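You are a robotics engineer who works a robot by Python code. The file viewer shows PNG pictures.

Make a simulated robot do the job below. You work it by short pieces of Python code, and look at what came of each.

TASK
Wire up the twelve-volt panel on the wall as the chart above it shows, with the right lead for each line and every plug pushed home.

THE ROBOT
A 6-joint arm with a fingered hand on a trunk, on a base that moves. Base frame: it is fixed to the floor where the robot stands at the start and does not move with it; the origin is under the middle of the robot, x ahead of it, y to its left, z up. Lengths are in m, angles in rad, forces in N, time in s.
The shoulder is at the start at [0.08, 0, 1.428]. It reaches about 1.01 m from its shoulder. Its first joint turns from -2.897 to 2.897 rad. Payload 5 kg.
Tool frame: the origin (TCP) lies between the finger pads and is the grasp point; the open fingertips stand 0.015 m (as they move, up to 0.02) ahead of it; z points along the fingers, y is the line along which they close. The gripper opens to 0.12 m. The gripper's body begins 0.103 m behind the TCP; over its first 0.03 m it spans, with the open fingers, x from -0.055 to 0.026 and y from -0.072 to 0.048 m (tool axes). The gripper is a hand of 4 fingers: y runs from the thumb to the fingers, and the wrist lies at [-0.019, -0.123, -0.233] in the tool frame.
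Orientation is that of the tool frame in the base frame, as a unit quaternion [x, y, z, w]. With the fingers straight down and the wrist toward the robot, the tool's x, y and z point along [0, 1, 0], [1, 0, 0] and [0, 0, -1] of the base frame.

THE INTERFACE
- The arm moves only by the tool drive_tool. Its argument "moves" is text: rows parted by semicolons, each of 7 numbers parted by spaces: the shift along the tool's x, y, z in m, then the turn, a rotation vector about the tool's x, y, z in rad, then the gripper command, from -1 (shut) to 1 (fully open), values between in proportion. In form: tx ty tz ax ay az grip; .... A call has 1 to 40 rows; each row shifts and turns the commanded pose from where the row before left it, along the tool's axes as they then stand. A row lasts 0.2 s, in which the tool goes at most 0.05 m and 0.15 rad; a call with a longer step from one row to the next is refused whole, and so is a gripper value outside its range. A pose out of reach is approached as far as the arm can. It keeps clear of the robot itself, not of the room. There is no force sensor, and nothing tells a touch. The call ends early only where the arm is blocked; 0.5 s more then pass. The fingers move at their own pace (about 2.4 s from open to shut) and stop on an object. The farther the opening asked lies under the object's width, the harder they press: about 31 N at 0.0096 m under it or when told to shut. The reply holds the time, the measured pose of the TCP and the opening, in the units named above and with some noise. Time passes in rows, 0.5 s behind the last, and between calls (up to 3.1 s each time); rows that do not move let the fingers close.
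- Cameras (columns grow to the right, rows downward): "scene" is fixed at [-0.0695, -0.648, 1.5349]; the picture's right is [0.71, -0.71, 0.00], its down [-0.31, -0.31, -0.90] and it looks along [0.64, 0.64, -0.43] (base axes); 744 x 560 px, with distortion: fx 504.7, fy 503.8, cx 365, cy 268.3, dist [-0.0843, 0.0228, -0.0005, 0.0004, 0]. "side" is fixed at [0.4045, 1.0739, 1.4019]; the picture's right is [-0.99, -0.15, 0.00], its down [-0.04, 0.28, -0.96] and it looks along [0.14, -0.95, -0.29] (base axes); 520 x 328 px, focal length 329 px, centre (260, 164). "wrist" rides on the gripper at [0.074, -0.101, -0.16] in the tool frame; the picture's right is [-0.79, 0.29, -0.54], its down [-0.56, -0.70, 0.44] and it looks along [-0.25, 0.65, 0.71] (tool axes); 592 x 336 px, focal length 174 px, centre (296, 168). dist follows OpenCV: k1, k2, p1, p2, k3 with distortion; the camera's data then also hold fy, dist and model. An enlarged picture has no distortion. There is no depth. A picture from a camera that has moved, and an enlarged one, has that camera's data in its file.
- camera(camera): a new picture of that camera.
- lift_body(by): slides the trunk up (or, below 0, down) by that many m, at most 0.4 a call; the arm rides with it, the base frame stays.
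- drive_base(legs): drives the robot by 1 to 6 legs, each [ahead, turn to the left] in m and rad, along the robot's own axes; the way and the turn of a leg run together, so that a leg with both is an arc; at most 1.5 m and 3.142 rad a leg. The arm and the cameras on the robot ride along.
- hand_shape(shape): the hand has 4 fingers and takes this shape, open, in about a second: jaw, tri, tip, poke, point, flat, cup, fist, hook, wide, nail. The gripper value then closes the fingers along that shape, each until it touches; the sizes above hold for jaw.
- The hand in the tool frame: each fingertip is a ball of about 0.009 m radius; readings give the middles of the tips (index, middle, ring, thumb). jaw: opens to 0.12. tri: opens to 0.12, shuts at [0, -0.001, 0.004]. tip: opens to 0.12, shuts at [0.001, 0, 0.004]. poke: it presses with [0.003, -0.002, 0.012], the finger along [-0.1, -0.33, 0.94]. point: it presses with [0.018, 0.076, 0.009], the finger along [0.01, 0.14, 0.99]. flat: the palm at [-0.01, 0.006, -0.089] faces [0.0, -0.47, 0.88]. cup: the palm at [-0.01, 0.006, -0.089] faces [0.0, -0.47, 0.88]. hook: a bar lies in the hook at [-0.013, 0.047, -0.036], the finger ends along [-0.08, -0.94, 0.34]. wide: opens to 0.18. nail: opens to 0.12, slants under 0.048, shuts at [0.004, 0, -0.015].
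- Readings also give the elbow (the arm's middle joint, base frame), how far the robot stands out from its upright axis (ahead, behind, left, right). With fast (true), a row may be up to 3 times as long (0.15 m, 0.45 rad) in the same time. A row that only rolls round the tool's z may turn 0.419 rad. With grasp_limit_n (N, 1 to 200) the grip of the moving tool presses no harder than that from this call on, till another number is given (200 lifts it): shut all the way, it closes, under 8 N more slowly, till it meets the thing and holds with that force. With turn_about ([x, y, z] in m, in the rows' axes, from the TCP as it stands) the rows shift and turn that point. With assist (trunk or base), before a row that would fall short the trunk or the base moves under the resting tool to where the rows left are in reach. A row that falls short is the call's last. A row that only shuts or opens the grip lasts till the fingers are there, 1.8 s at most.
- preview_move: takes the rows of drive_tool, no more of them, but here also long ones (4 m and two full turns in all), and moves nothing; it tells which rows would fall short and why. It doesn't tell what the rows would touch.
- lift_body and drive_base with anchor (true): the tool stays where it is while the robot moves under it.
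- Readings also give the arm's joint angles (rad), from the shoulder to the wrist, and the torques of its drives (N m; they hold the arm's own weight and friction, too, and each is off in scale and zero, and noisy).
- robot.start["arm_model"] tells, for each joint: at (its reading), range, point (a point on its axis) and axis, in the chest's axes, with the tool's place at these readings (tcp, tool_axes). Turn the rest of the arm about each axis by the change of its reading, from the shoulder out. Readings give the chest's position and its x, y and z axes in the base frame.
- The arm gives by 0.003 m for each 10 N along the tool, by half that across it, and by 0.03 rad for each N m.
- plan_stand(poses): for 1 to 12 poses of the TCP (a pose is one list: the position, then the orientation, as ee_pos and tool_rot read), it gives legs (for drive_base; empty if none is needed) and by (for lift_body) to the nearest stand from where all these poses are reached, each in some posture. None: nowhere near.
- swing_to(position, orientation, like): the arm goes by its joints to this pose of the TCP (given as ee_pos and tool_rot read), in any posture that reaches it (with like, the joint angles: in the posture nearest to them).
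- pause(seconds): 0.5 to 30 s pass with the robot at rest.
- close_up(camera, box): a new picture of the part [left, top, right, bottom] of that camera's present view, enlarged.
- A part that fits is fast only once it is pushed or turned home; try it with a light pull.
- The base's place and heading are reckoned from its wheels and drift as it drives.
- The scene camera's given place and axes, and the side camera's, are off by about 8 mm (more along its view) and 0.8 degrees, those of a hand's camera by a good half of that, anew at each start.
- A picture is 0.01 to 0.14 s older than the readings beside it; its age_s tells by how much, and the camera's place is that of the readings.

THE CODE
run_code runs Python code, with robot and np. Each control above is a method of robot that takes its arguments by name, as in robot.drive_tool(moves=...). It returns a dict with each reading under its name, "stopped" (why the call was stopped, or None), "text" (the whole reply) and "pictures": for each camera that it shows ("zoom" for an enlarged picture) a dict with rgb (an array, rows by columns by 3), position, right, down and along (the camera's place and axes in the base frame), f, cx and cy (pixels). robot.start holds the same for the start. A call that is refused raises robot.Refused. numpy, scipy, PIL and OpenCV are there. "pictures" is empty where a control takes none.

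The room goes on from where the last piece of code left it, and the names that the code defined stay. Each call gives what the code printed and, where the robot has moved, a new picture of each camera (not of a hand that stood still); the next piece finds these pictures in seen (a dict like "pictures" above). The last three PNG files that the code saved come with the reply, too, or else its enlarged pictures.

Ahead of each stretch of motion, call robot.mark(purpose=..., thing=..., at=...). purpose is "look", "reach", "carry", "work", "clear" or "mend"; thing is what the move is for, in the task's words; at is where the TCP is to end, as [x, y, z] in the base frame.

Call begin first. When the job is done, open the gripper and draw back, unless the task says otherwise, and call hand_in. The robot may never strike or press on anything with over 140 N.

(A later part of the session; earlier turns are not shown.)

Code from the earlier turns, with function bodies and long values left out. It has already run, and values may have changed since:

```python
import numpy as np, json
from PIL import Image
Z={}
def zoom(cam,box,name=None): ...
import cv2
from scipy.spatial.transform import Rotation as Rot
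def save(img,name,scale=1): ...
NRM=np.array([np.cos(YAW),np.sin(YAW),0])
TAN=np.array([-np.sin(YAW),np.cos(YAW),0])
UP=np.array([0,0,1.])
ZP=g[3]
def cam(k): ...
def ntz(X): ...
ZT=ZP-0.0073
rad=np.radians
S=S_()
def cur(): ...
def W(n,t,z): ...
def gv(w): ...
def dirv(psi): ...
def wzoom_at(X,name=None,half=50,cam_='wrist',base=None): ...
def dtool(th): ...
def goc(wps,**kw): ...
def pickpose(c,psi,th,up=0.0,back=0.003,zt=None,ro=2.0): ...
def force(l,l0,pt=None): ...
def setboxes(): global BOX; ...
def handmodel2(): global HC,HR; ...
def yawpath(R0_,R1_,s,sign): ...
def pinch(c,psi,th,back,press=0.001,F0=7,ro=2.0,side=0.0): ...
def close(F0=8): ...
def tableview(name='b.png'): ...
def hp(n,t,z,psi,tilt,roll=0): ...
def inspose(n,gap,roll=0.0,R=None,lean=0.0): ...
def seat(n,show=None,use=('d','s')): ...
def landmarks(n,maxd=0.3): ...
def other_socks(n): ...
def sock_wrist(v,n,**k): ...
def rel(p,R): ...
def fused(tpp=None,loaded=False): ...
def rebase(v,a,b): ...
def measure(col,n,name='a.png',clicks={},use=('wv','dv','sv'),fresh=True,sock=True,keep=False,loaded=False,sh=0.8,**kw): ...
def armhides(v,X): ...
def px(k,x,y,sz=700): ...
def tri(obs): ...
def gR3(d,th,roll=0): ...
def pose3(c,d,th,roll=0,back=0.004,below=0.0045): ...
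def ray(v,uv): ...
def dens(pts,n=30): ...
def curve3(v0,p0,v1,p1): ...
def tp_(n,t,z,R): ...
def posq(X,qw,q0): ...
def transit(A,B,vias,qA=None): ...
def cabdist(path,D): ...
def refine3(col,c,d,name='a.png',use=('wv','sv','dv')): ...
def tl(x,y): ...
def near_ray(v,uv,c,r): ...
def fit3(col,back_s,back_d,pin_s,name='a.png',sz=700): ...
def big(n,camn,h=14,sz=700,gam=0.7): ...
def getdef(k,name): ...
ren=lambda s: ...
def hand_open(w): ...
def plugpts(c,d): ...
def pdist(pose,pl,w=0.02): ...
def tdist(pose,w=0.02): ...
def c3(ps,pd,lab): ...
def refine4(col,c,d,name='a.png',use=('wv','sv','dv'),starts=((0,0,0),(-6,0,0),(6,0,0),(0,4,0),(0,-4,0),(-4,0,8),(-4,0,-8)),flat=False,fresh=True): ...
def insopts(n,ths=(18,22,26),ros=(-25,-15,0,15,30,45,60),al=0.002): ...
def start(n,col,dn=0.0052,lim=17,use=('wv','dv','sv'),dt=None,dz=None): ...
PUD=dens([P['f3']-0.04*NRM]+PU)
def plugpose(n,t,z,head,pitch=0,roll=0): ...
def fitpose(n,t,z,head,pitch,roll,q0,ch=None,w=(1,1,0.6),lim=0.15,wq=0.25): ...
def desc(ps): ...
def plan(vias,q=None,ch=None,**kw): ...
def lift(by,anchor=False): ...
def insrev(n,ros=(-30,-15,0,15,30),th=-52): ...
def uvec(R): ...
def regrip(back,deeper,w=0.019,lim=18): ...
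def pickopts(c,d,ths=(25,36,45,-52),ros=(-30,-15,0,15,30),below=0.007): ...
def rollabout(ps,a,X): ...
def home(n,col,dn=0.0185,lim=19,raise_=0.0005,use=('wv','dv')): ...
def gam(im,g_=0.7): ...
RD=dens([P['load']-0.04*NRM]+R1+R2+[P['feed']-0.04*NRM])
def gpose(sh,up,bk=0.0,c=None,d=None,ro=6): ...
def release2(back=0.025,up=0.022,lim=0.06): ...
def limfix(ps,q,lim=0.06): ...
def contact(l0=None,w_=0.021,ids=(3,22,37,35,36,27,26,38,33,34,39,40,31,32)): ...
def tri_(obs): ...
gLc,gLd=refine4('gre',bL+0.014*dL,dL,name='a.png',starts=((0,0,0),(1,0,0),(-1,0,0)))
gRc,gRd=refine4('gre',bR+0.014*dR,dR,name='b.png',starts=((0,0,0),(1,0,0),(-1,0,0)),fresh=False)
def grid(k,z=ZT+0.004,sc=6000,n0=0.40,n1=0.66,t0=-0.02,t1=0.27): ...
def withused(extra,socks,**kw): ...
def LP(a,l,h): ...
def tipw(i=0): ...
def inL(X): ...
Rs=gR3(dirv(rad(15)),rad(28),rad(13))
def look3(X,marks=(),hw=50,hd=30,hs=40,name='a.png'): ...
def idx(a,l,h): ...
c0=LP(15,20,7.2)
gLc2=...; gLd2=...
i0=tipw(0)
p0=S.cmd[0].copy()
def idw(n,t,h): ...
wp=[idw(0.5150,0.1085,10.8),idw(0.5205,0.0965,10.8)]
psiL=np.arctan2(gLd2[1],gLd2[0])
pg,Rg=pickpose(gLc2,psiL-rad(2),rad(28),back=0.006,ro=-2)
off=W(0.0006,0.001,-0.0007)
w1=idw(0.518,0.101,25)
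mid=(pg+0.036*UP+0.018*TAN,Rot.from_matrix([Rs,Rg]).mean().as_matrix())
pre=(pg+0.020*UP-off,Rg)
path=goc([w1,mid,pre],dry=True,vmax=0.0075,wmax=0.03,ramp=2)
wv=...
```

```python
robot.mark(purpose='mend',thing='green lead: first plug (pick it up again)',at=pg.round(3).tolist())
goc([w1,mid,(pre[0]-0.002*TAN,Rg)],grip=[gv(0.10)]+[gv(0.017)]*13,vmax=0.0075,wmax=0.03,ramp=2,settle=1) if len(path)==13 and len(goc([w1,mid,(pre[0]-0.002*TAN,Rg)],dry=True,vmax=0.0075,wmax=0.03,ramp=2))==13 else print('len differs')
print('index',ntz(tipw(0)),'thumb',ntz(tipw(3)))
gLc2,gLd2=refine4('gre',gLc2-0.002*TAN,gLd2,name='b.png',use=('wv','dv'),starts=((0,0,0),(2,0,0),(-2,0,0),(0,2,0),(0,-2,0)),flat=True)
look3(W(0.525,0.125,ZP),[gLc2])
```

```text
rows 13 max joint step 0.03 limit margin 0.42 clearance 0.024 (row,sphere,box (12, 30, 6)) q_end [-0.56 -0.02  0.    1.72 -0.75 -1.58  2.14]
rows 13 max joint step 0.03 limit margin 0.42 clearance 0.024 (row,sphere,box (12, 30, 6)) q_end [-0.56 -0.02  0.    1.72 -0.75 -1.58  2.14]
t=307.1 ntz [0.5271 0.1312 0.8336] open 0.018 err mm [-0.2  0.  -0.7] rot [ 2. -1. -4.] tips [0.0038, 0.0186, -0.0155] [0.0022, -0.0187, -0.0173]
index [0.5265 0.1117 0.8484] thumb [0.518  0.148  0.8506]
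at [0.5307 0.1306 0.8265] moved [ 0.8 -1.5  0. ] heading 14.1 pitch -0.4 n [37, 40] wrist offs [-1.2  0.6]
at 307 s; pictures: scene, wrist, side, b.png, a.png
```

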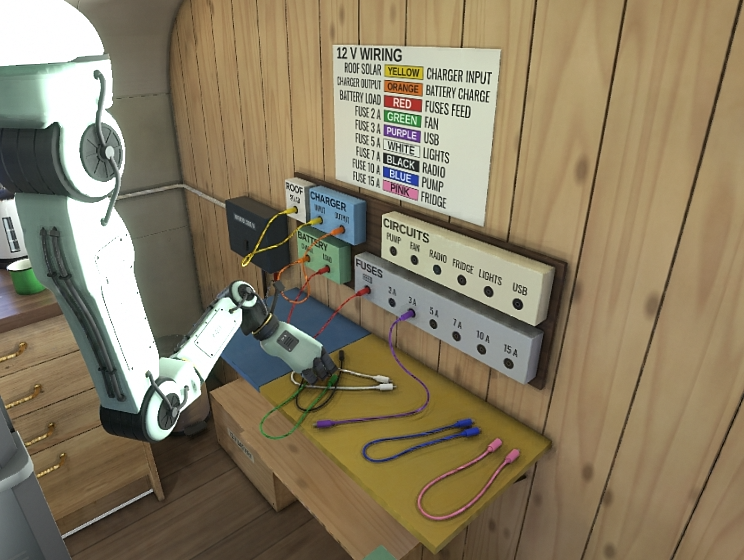

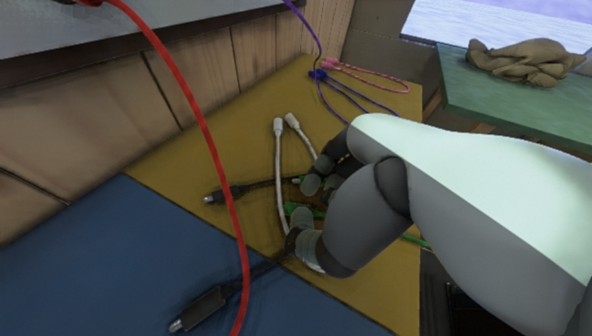

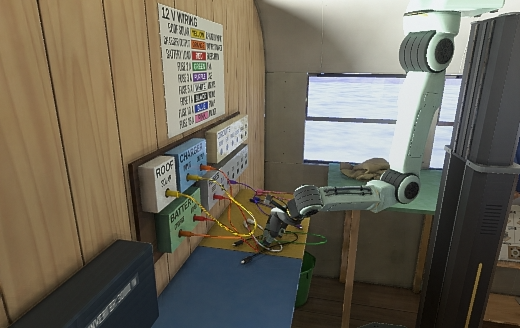

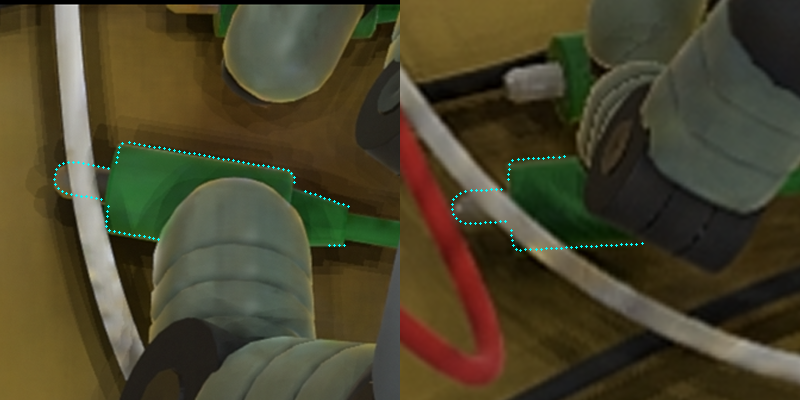

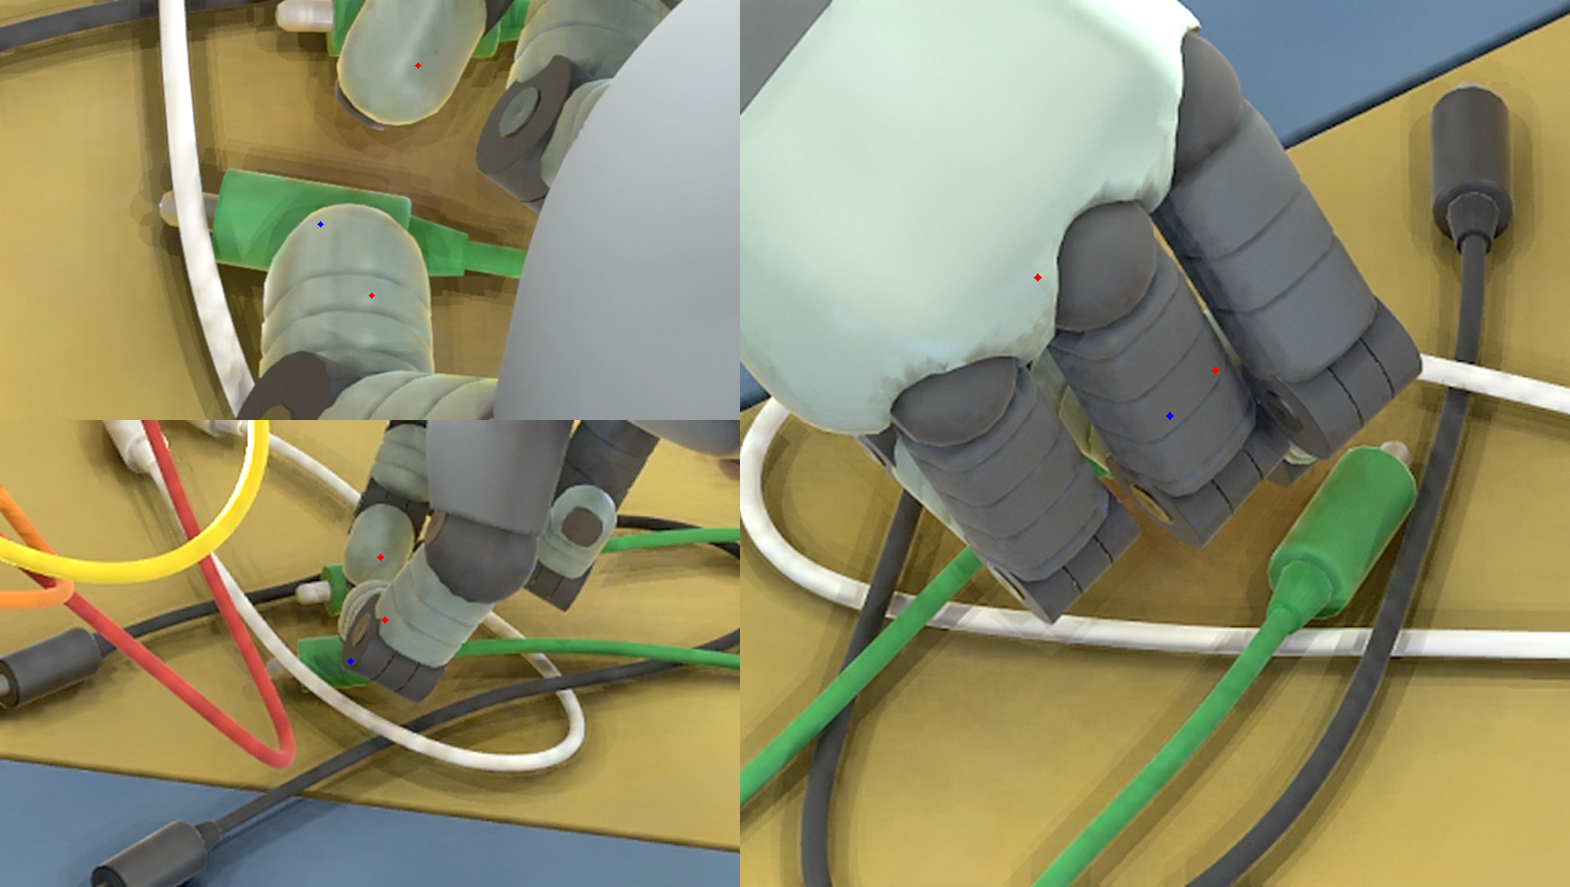

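```python
psiL=np.arctan2(gLd2[1],gLd2[0])
pg,Rg=pickpose(gLc2,psiL-rad(2),rad(28),back=0.005,ro=-0.5,up=0.001)
S.L0=S.log[-1];S.pg=(pg,Rg)
goc([(pg+0.009*UP+W(0.0003,0,0),Rg),(pg+W(0.0003,0,0.0005),Rg)],vmax=0.008,ramp=2,settle=0,force=True)
print('force',force(S.log[-1],S.L0)[0],'index',ntz(tipw(0)),'thumb',ntz(tipw(3)))
contact(w_=0.018)
look3(W(0.525,0.125,ZP),[gLc2])
```

```text
rows 4 max joint step 0.06 limit margin 0.46 clearance 0.006 (row,sphere,box (3, 30, 6)) q_end [-0.55 -0.05  0.    1.69 -0.76 -1.46  2.09]
t=308.4 ntz [0.5295 0.1311 0.8213] open 0.0175 err mm [-0.5  0.8  6.2] rot [-21. -12.  -0.] tips [0.005, 0.0159, -0.0161] [0.0022, -0.0187, -0.0173]
force [  2.4  -0.2 -17.5] index [0.5307 0.1151 0.8381] thumb [0.5183 0.1475 0.8373]
(1.58, 39, [-0.1, -0.8, -17.8], 'z', 16.4, [0.506, 0.106])
(1.65, 34, [-0.2, 0.0, -18.2], 'z', 16.3, [0.503, 0.122])
(1.74, 27, [1.3, -1.2, -17.1], 'z', 13.2, [0.532, 0.099])
(1.97, 38, [1.2, -1.6, -17.0], 'z', 20.9, [0.53, 0.089])
(2.66, 32, [-2.0, 0.2, -18.3], 'z', 14.4, [0.479, 0.122])
(3.25, 35, [1.5, -0.8, -17.3], 'z', 8.1, [0.531, 0.113])
at 308 s; pictures: scene, wrist, side, a.png
```

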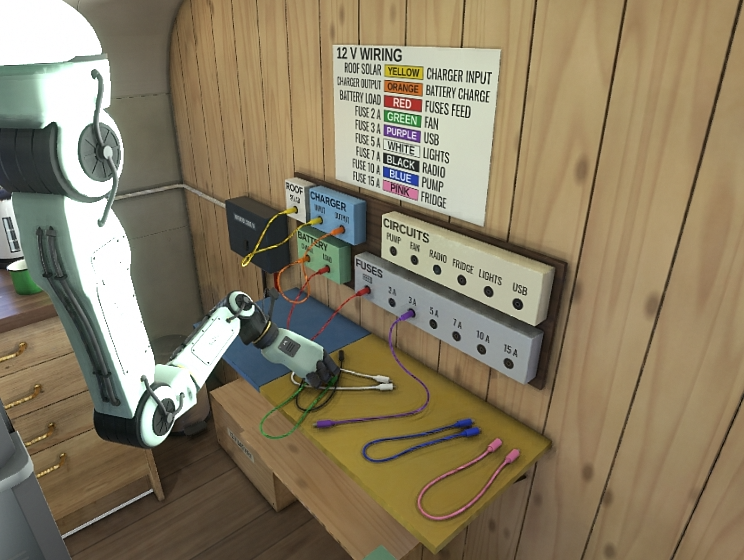

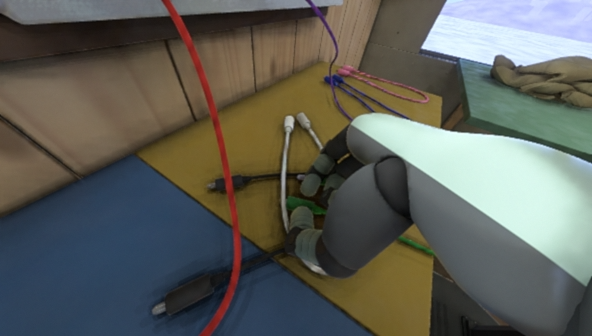

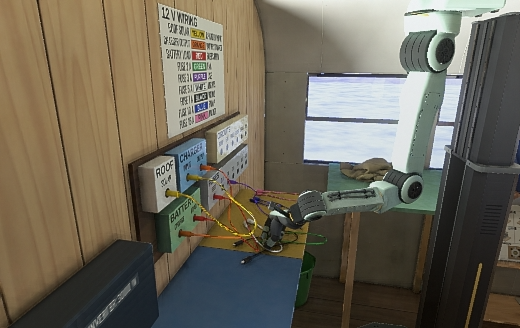

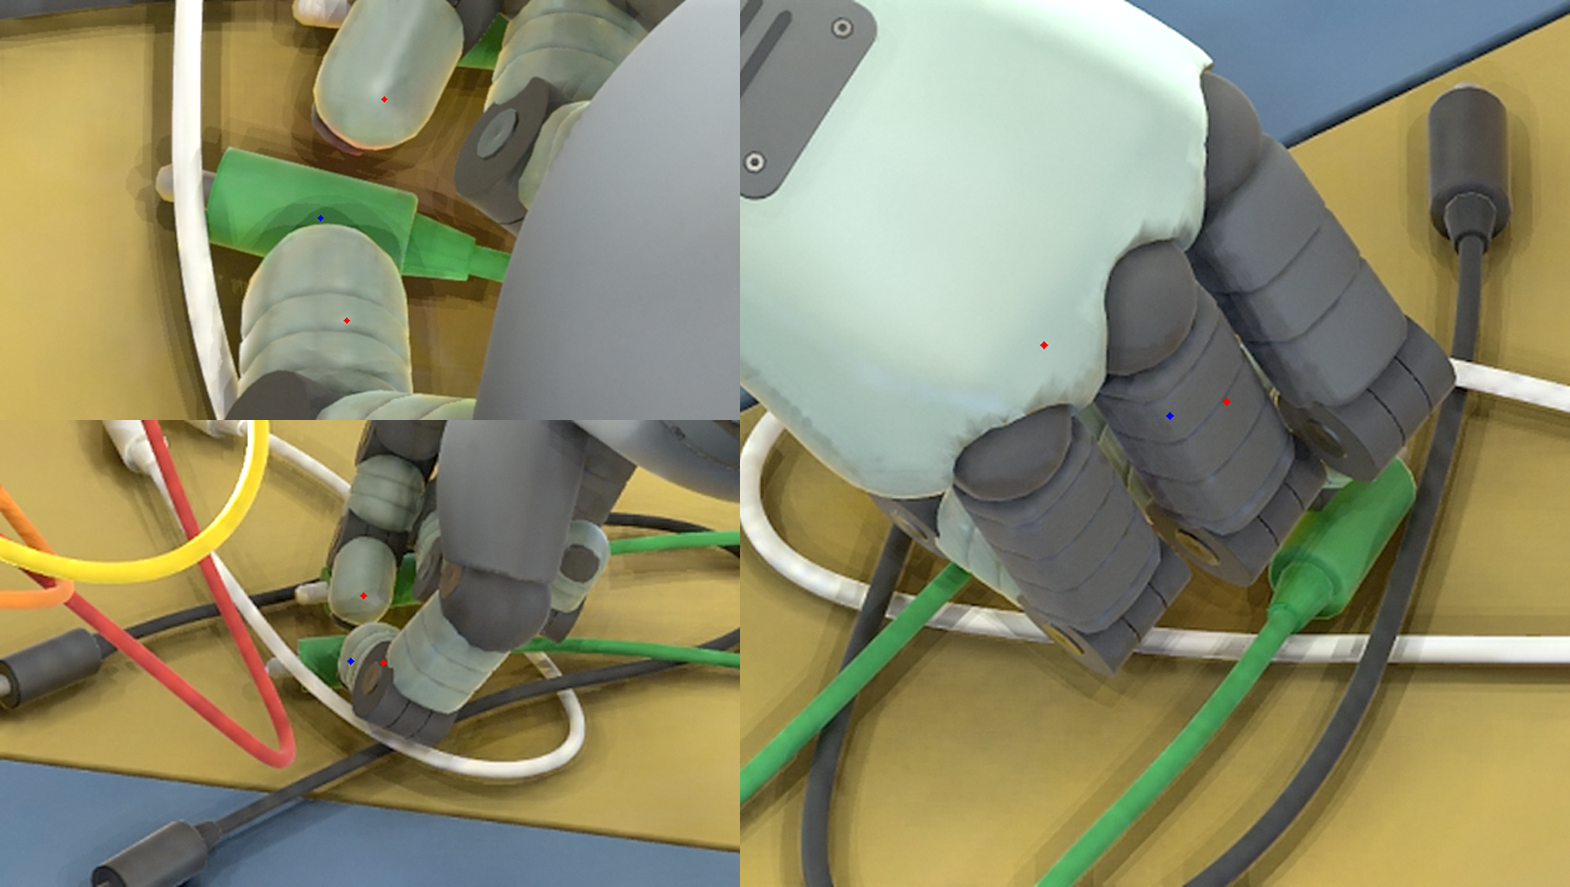

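```python
Rg=gR3(dirv(rad(3)),rad(27),rad(7));ITn=np.array([0.004,0.0165,-0.0152])
def idn(n,t,h): return (W(n,t,ZT+h*1e-3)-Rg@ITn,Rg)
robot.mark(purpose='mend',thing='green lead: first plug (pick it up again)',at=idn(0.5245,0.1155,11)[0].round(3).tolist())
wp=[(S.cmd[0]+0.008*UP,S.cmd[1]),idn(0.526,0.1125,19.5),idn(0.525,0.1135,14.5),idn(0.5245,0.115,10.5)]
goc(wp,grip=gv(0.014),vmax=0.006,wmax=0.06,ramp=1,settle=0,force=True)
print('force',force(S.log[-1],S.L0)[0],'index',ntz(tipw(0)),'thumb',ntz(tipw(3)))
contact(w_=0.014)
look3(W(0.525,0.125,ZP),[gLc2])
```

```text
rows 7 max joint step 0.03 limit margin 0.43 clearance 0.005 (row,sphere,box (6, 27, 6)) q_end [-0.53 -0.01  0.    1.69 -0.67 -1.57  2.19]
t=310.2 ntz [0.524  0.1331 0.8166] open 0.0149 err mm [-1.6 -0.4 -0.2] rot [ 0. -1. -4.] tips [0.004, 0.0167, -0.0149] [0.0026, -0.0178, -0.0169]
force [ 0.2  0.7 -2.5] index [0.5229 0.1144 0.8295] thumb [0.5169 0.1481 0.8349]
(1.93, 36, [0.0, 0.8, -2.5], 'z', 6.5, [0.517, 0.149])
(1.96, 37, [-0.0, 0.9, -2.4], 'z', 10.7, [0.513, 0.162])
(2.0, 35, [0.2, 0.5, -2.6], 'z', 1.4, [0.523, 0.116])
(2.01, 22, [-0.1, 1.0, -2.4], 'z', 15.5, [0.509, 0.176])
(2.1, 27, [0.3, 0.4, -2.7], 'z', 4.7, [0.522, 0.101])
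(2.22, 38, [0.5, 0.3, -2.7], 'z', 11.1, [0.518, 0.09])
at 310 s; pictures: scene, wrist, side, a.png
```

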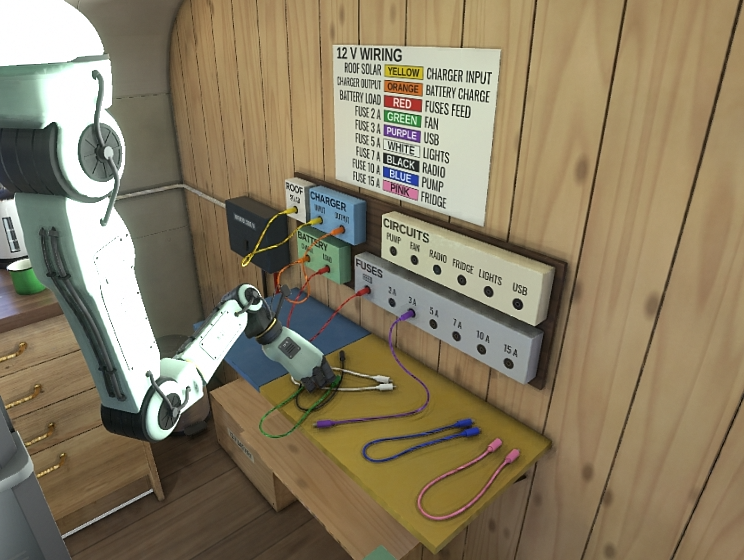

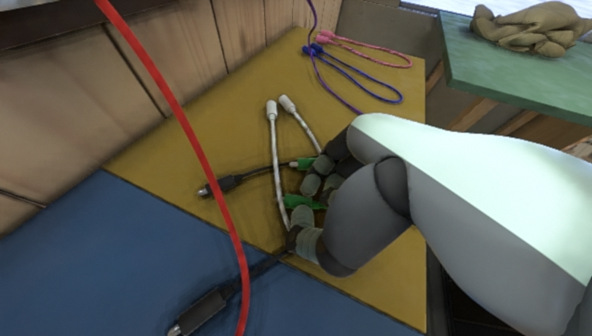

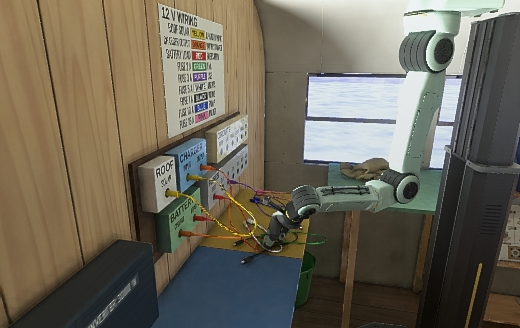

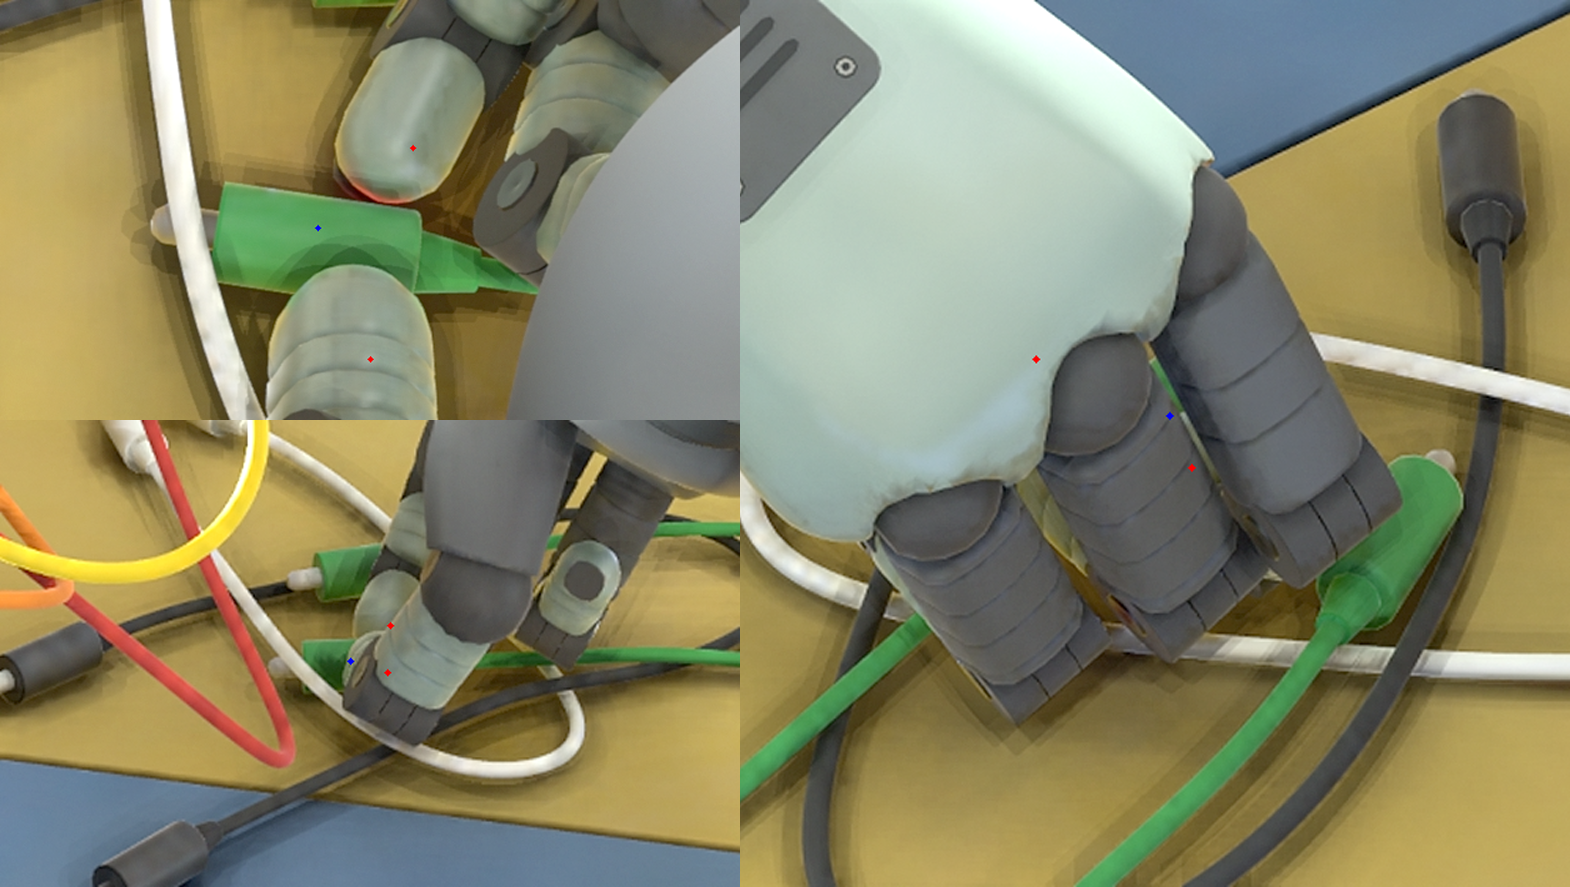

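```python
Rg=gR3(dirv(rad(5)),rad(27),rad(4.5))
goc([idn(0.529,0.1152,10.2)],vmax=0.006,wmax=0.06,ramp=1,settle=0,force=True)
print('force',force(S.log[-1],S.L0)[0],'index',ntz(tipw(0)),'thumb',ntz(tipw(3)))
close(11)
S.th=rad(27);S.dt=dtool(S.th);p,R=cur();S.ct=R.T@(gLc2+0.002*TAN-p)
f=measure('gre',None,use=('wv','dv'),sock=False)
```

```text
rows 1 max joint step 0.03 limit margin 0.45 clearance 0.005 (row,sphere,box (0, 27, 6)) q_end [-0.53 -0.    0.    1.67 -0.7  -1.55  2.16]
t=310.8 ntz [0.5287 0.1339 0.8158] open 0.0149 err mm [-0.9  0.8  0.1] rot [ 4.  1. -3.] tips [0.0048, 0.0162, -0.0155] [0.0026, -0.0178, -0.0169]
force [ 1.8  0.6 -3.4] index [0.5286 0.1162 0.8304] thumb [0.5209 0.1493 0.8335]
t=312.0 ntz [0.529  0.134  0.8155] open 0.0085 tips [0.0053, 0.0128, -0.0143] [0.0028, -0.0138, -0.0172]
force [-0.1  0.6 -1. ] tips over plug axis mm [3.1, 6.6]
others []
dir [0.962 0.273 0.003] hand err [ 0.4 -0.4  0.8] n [60, 38] sd tip [0.32 0.96 0.66] tip-sock mm None
plug centre from tips mm: along 5.8 side -0.9 below 5.6 tips apart 26.9 tilt 27.5
at 312 s; pictures: scene, wrist, side, a.png
```

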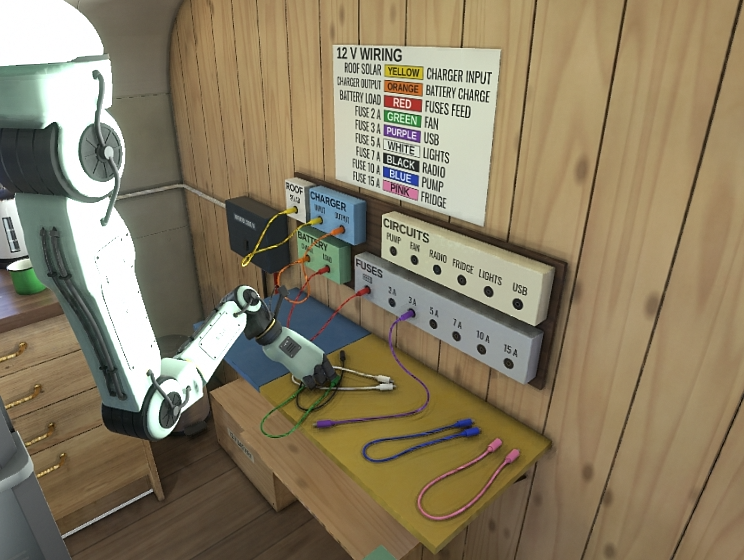

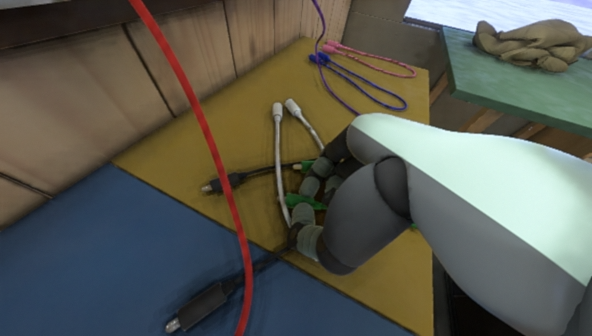

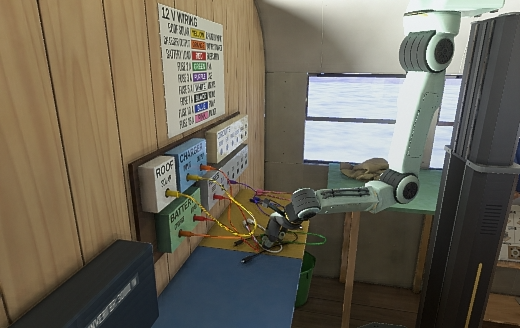

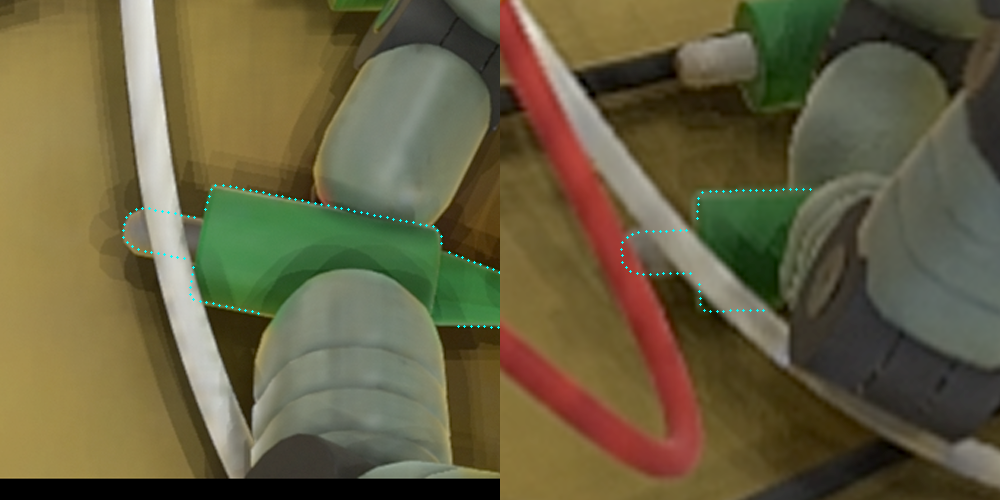

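```python
p,R=S.cmd;d=R@S.dt
T=inspose('f2',0.018,roll=rad(3))
w1=(p-0.008*d+0.004*UP,R);w2=(p-0.016*d+0.022*UP-0.004*TAN,R)
mid=(W(0.545,0.075,0.925),Rot.from_matrix([R,T[1]]).mean().as_matrix());pre=(T[0]-0.035*NRM-0.003*UP,T[1])
wps=[w1,w2,mid,pre,T]
path=goc(wps,dry=True,vmax=0.022)
print(cabdist(path,RD),cabdist(path,PUD))
robot.mark(purpose='carry',thing='green lead: first plug to FUSE 2 A',at=T[0].round(3).tolist())
goc(wps,vmax=0.022,grasp_limit_n=13)
f=measure('gre','f2')
tableview('b.png')
```

```text
rows 14 max joint step 0.07 limit margin 0.12 clearance 0.008 (row,sphere,box (0, 27, 6)) q_end [-0.31  0.34  0.    1.67 -0.77 -1.85  1.96]
[0.043, 0.046, 0.046, 0.05, 0.055, 0.059, 0.061, 0.058, 0.055, 0.05, 0.045, 0.039, 0.035, 0.033] [0.157, 0.154, 0.147, 0.132, 0.117, 0.104, 0.093, 0.085, 0.076, 0.067, 0.055, 0.041, 0.032, 0.028]
rows 14 max joint step 0.07 limit margin 0.12 clearance 0.008 (row,sphere,box (0, 27, 6)) q_end [-0.31  0.34  0.    1.67 -0.77 -1.85  1.96]
t=315.3 ntz [0.6476 0.0614 0.9742] open 0.0073 err mm [-1.5 -0.8 -0. ] rot [-3. -2. -4.] tips [0.0053, 0.0128, -0.0143] [0.0026, -0.0145, -0.0158]
landmark feed [0.5 0.7] [70]
landmark f3 [1.3 0.3] [70]
socket in wrist view (array([2.5, 4.9]), 0.49) others ['feed_p', 'f3_p']
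dir [ 0.999 -0.     0.034] hand err [ 0.9 -1.1 -0.4] n [71, 26] sd tip [0.16 0.35 0.48] tip-sock mm [-17.9  -1.    0.4]
plug centre from tips mm: along 5.7 side -1.4 below 4.6 tips apart 27.5 tilt 25.7
at 317 s; pictures: scene, wrist, side, a.png, b.png
```

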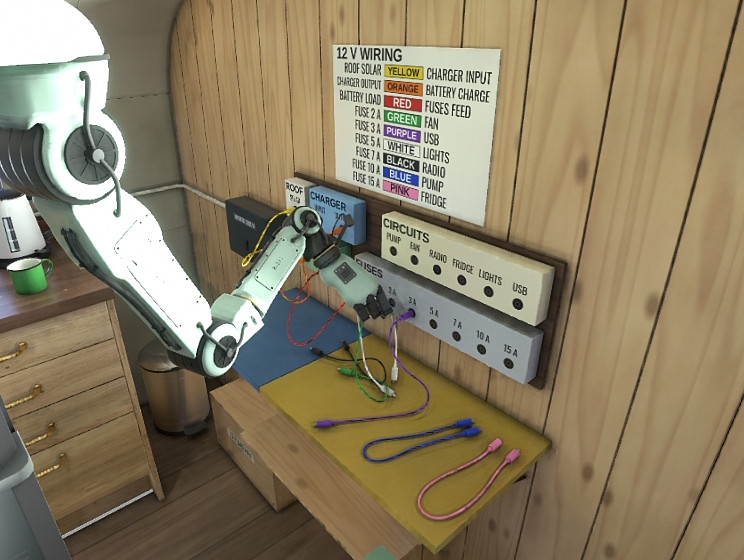

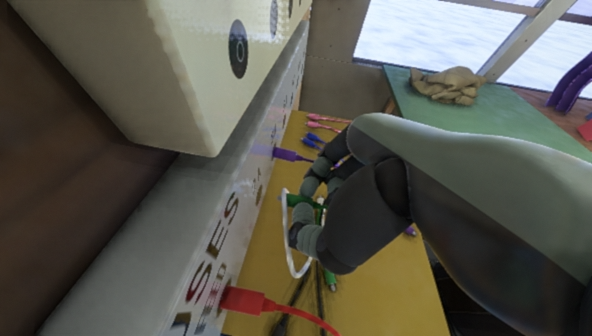

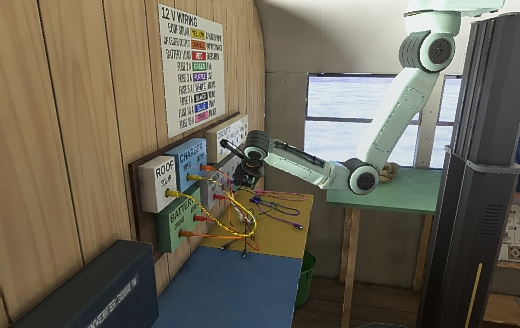

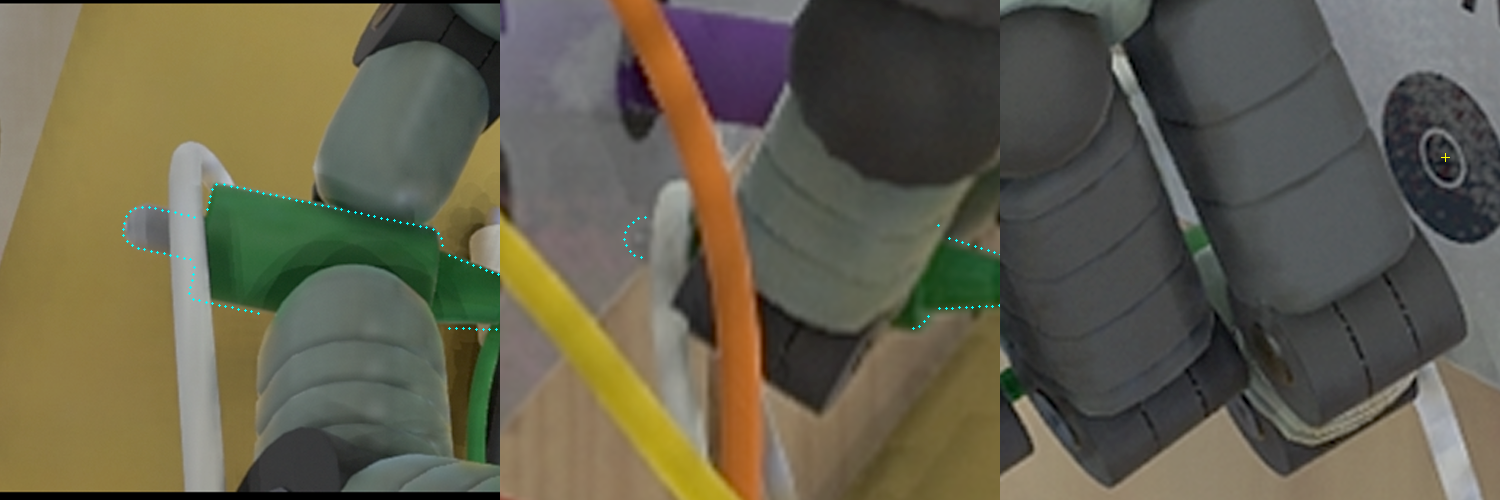

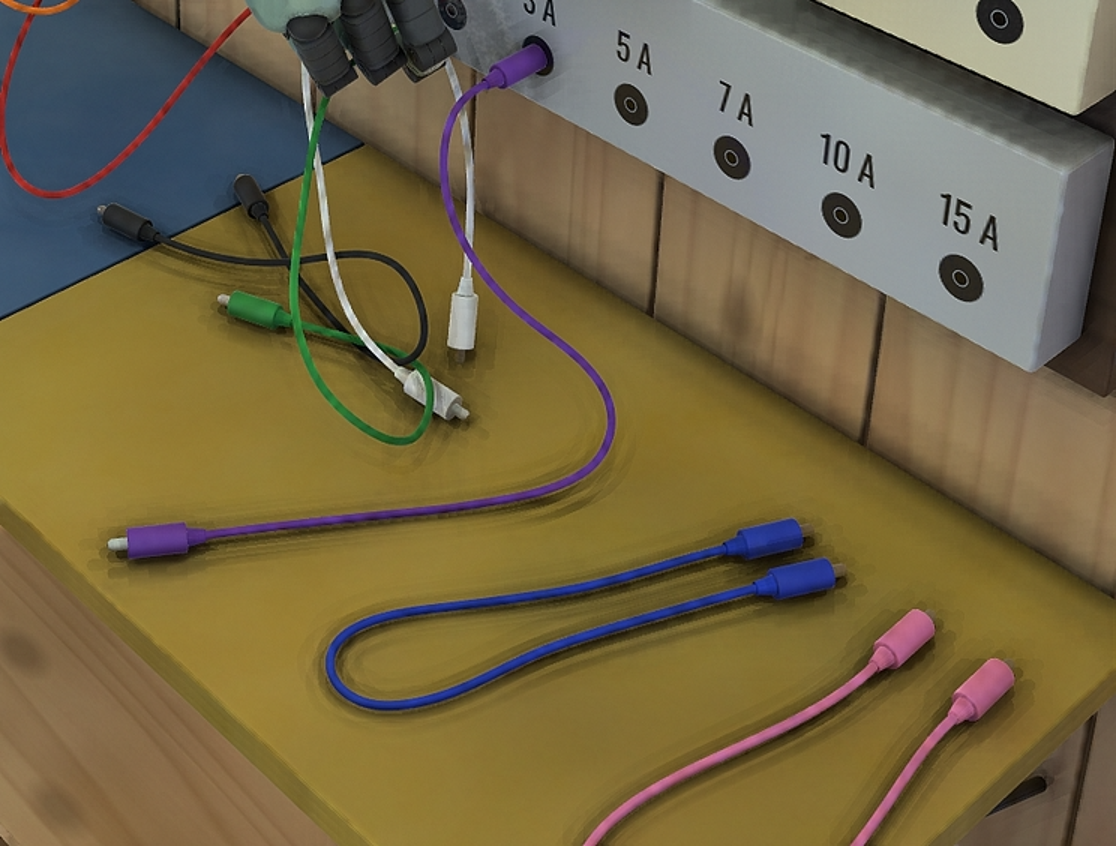

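```python
X=W(0.60,0.06,0.87)
wzoom_at(X,'sv',half=62,cam_='scene');wzoom_at(X,'dv',half=50,cam_='side');wzoom_at(W(0.60,0.08,0.84),'wv',half=90)
save(gam(Z['sv']['rgb']),'a.png',1.6);save(gam(Z['dv']['rgb']),'b.png',2.2);save(gam(Z['wv']['rgb']),'c.png',2)
```

```text
at 317 s; pictures: a.png, b.png, c.png
```

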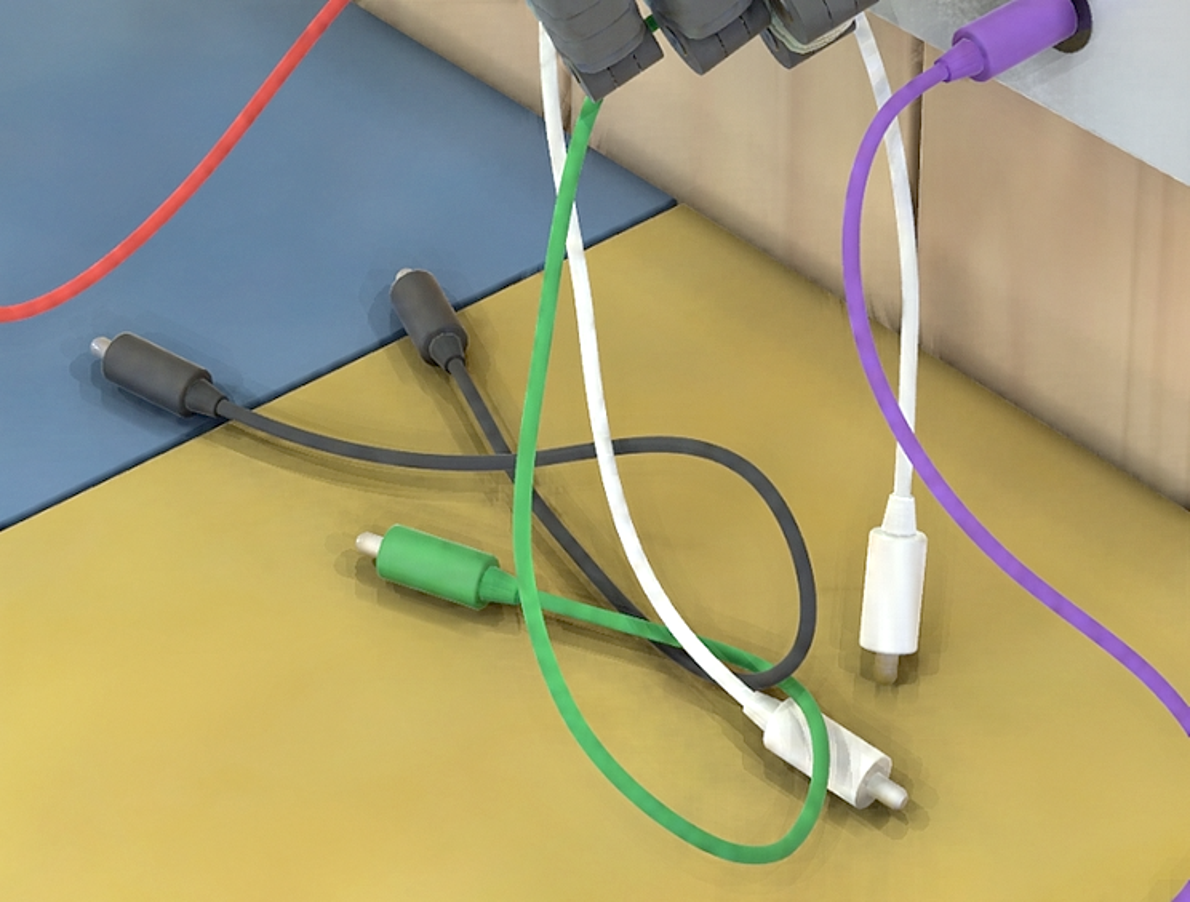

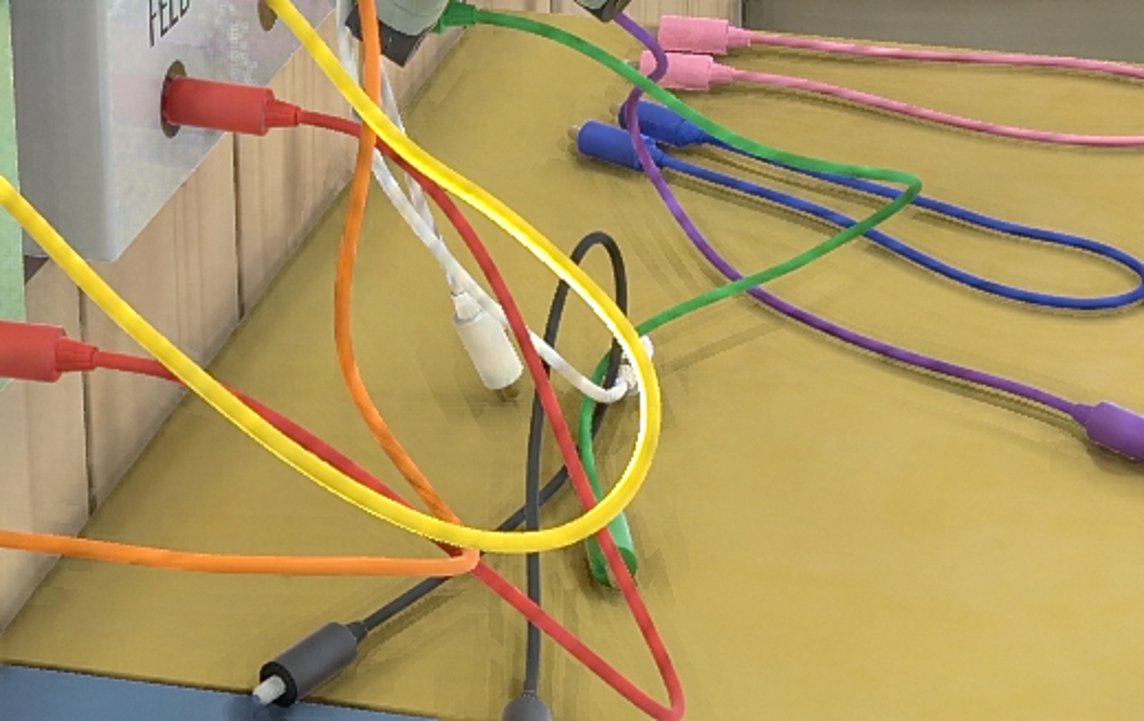

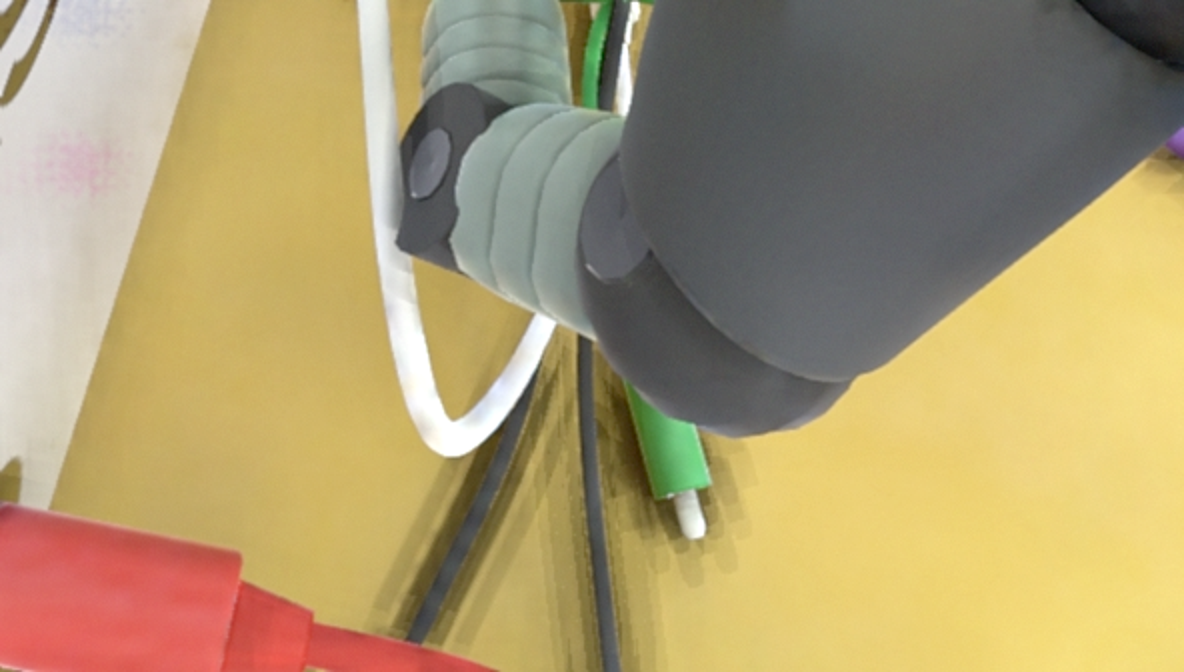

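```python
vs=[cam('sv'),cam('dv')]
def cc(ps,pd,lab):
    r=curve3(vs[0],[np.array(p)/1.6 for p in ps],vs[1],[np.array(p)/2.2 for p in pd])
    print(lab,[((ntz(X)-[0,0,ZT])*1000).round(0).astype(int).tolist()+[round(e*1000,1)] for X,e in r]);return [X for X,e in r]
wh=cc([(545,40),(556,140),(575,250),(590,370),(605,460),(630,550),(680,635),(720,678),(755,705),(830,752),(900,797)],[(345,60),(372,170),(420,225),(470,290),(540,345),(580,385),(610,398),(628,378),(640,350),(650,335)],'whiteA')
wb=cc([(865,25),(895,130),(908,260),(905,400),(902,500),(895,590),(887,675)],[(380,80),(400,140),(430,220),(460,295),(487,350),(508,395)],'whiteB')
bA=cc([(150,372),(220,408),(330,445),(430,462),(520,462),(603,448),(670,443),(740,470),(790,535)],[(527,720),(533,690),(533,560),(535,440),(545,370),(560,290),(580,248),(600,238),(615,260)],'blackA')
bB=cc([(790,535),(808,610),(795,665),(755,685),(700,668),(620,600),(540,510),(490,430),(455,365),(425,312)],[(600,238),(618,270),(622,330),(608,390),(585,450),(545,495),(440,580),(362,628),(305,665)],'blackB')
gr=cc([(435,567),(520,592),(600,617),(680,636),(750,660),(800,695),(822,760),(805,830),(760,855)],[(612,550),(595,490),(585,430),(595,380),(640,332),(740,287),(840,243),(905,200),(915,185)],'greenR')
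gl=cc([(760,855),(690,835),(600,760),(545,660),(524,540),(535,400),(560,240),(590,110)],[(915,185),(850,172),(760,152),(690,115),(620,68),(540,28),(475,15)],'greenL')
from PIL import ImageDraw
im=Image.new('RGB',(1500,700),(170,150,90));dr=ImageDraw.Draw(im)
for pts,c_ in ((wh,'white'),(wb,'white'),(bA,'black'),(bB,'black'),(gr,'green'),(gl,'green'),(list(PUD[::6]),'purple')):
    Q=np.array([ntz(x) for x in pts])
    dr.line([((0.25-q[1])*2000,(0.75-q[0])*2000) for q in Q],fill=c_,width=5)
    dr.line([(800+(0.25-q[1])*2000,600-(q[2]-ZT)*2000) for q in Q],fill=c_,width=5)
im.save('a.png')
a=zoom('scene',[352,365,404,404],'s2');save(gam(a['rgb']),'b.png',1.3)
wzoom_at(W(0.59,0.03,0.84),'d2',half=18,cam_='side');save(gam(Z['d2']['rgb']),'c.png',1.9)
```

```text
whiteA [[635, 118, 126, np.float64(0.2)], [628, 105, 106, np.float64(0.2)], [621, 90, 84, np.float64(0.1)], [610, 71, 63, np.float64(0.1)], [603, 58, 47, np.float64(0.1)], [597, 42, 32, np.float64(0.1)], [591, 17, 24, np.float64(0.4)], [593, 5, 18, np.float64(1.4)], [596, -4, 14, np.float64(0.4)], [596, -29, 15, np.float64(0.0)], [616, -33, -7, np.float64(0.2)]]
whiteB [[669, 47, 140, np.float64(17.9)], [670, 29, 126, np.float64(1.5)], [665, 18, 97, np.float64(0.0)], [657, 10, 65, np.float64(0.2)], [651, 4, 41, np.float64(0.1)], [644, -1, 21, np.float64(0.2)], [638, -6, 2, np.float64(0.0)]]
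blackA [[573, 204, 12, np.float64(4.1)], [579, 184, 7, np.float64(0.0)], [588, 149, 10, np.float64(0.0)], [596, 118, 17, np.float64(0.1)], [603, 91, 29, np.float64(0.1)], [607, 63, 46, np.float64(0.1)], [609, 41, 58, np.float64(0.0)], [609, 17, 63, np.float64(0.0)], [617, 7, 46, np.float64(0.1)]]
blackB [[604, -6, 59, np.float64(0.0)], [602, -15, 44, np.float64(0.1)], [600, -12, 28, np.float64(0.1)], [646, 49, -38, np.float64(0.0)], [602, 23, 5, np.float64(0.1)], [598, 47, 14, np.float64(0.0)], [611, 93, 9, np.float64(0.0)], [626, 131, 6, np.float64(0.0)], [577, 84, 73, np.float64(0.1)], [646, 182, 8, np.float64(0.1)]]
greenR [[578, 94, 7, np.float64(0.0)], [534, 9, 69, np.float64(0.1)], [595, 51, 8, np.float64(0.2)], [575, 0, 42, np.float64(0.1)], [592, -6, 30, np.float64(0.0)], [608, -6, 11, np.float64(0.7)], [612, -10, -7, np.float64(0.0)], [609, -8, -28, np.float64(0.0)], [539, -66, 39, np.float64(0.0)]]
greenL [[524, -82, 58, np.float64(0.3)], [513, -71, 62, np.float64(0.3)], [509, -49, 72, np.float64(1.3)], [512, -26, 83, np.float64(0.3)], [525, -3, 95, np.float64(0.3)], [548, 20, 109, np.float64(0.1)], [573, 39, 132, np.float64(0.2)], [595, 54, 152, np.float64(0.4)]]
at 317 s; pictures: a.png, b.png, c.png
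```

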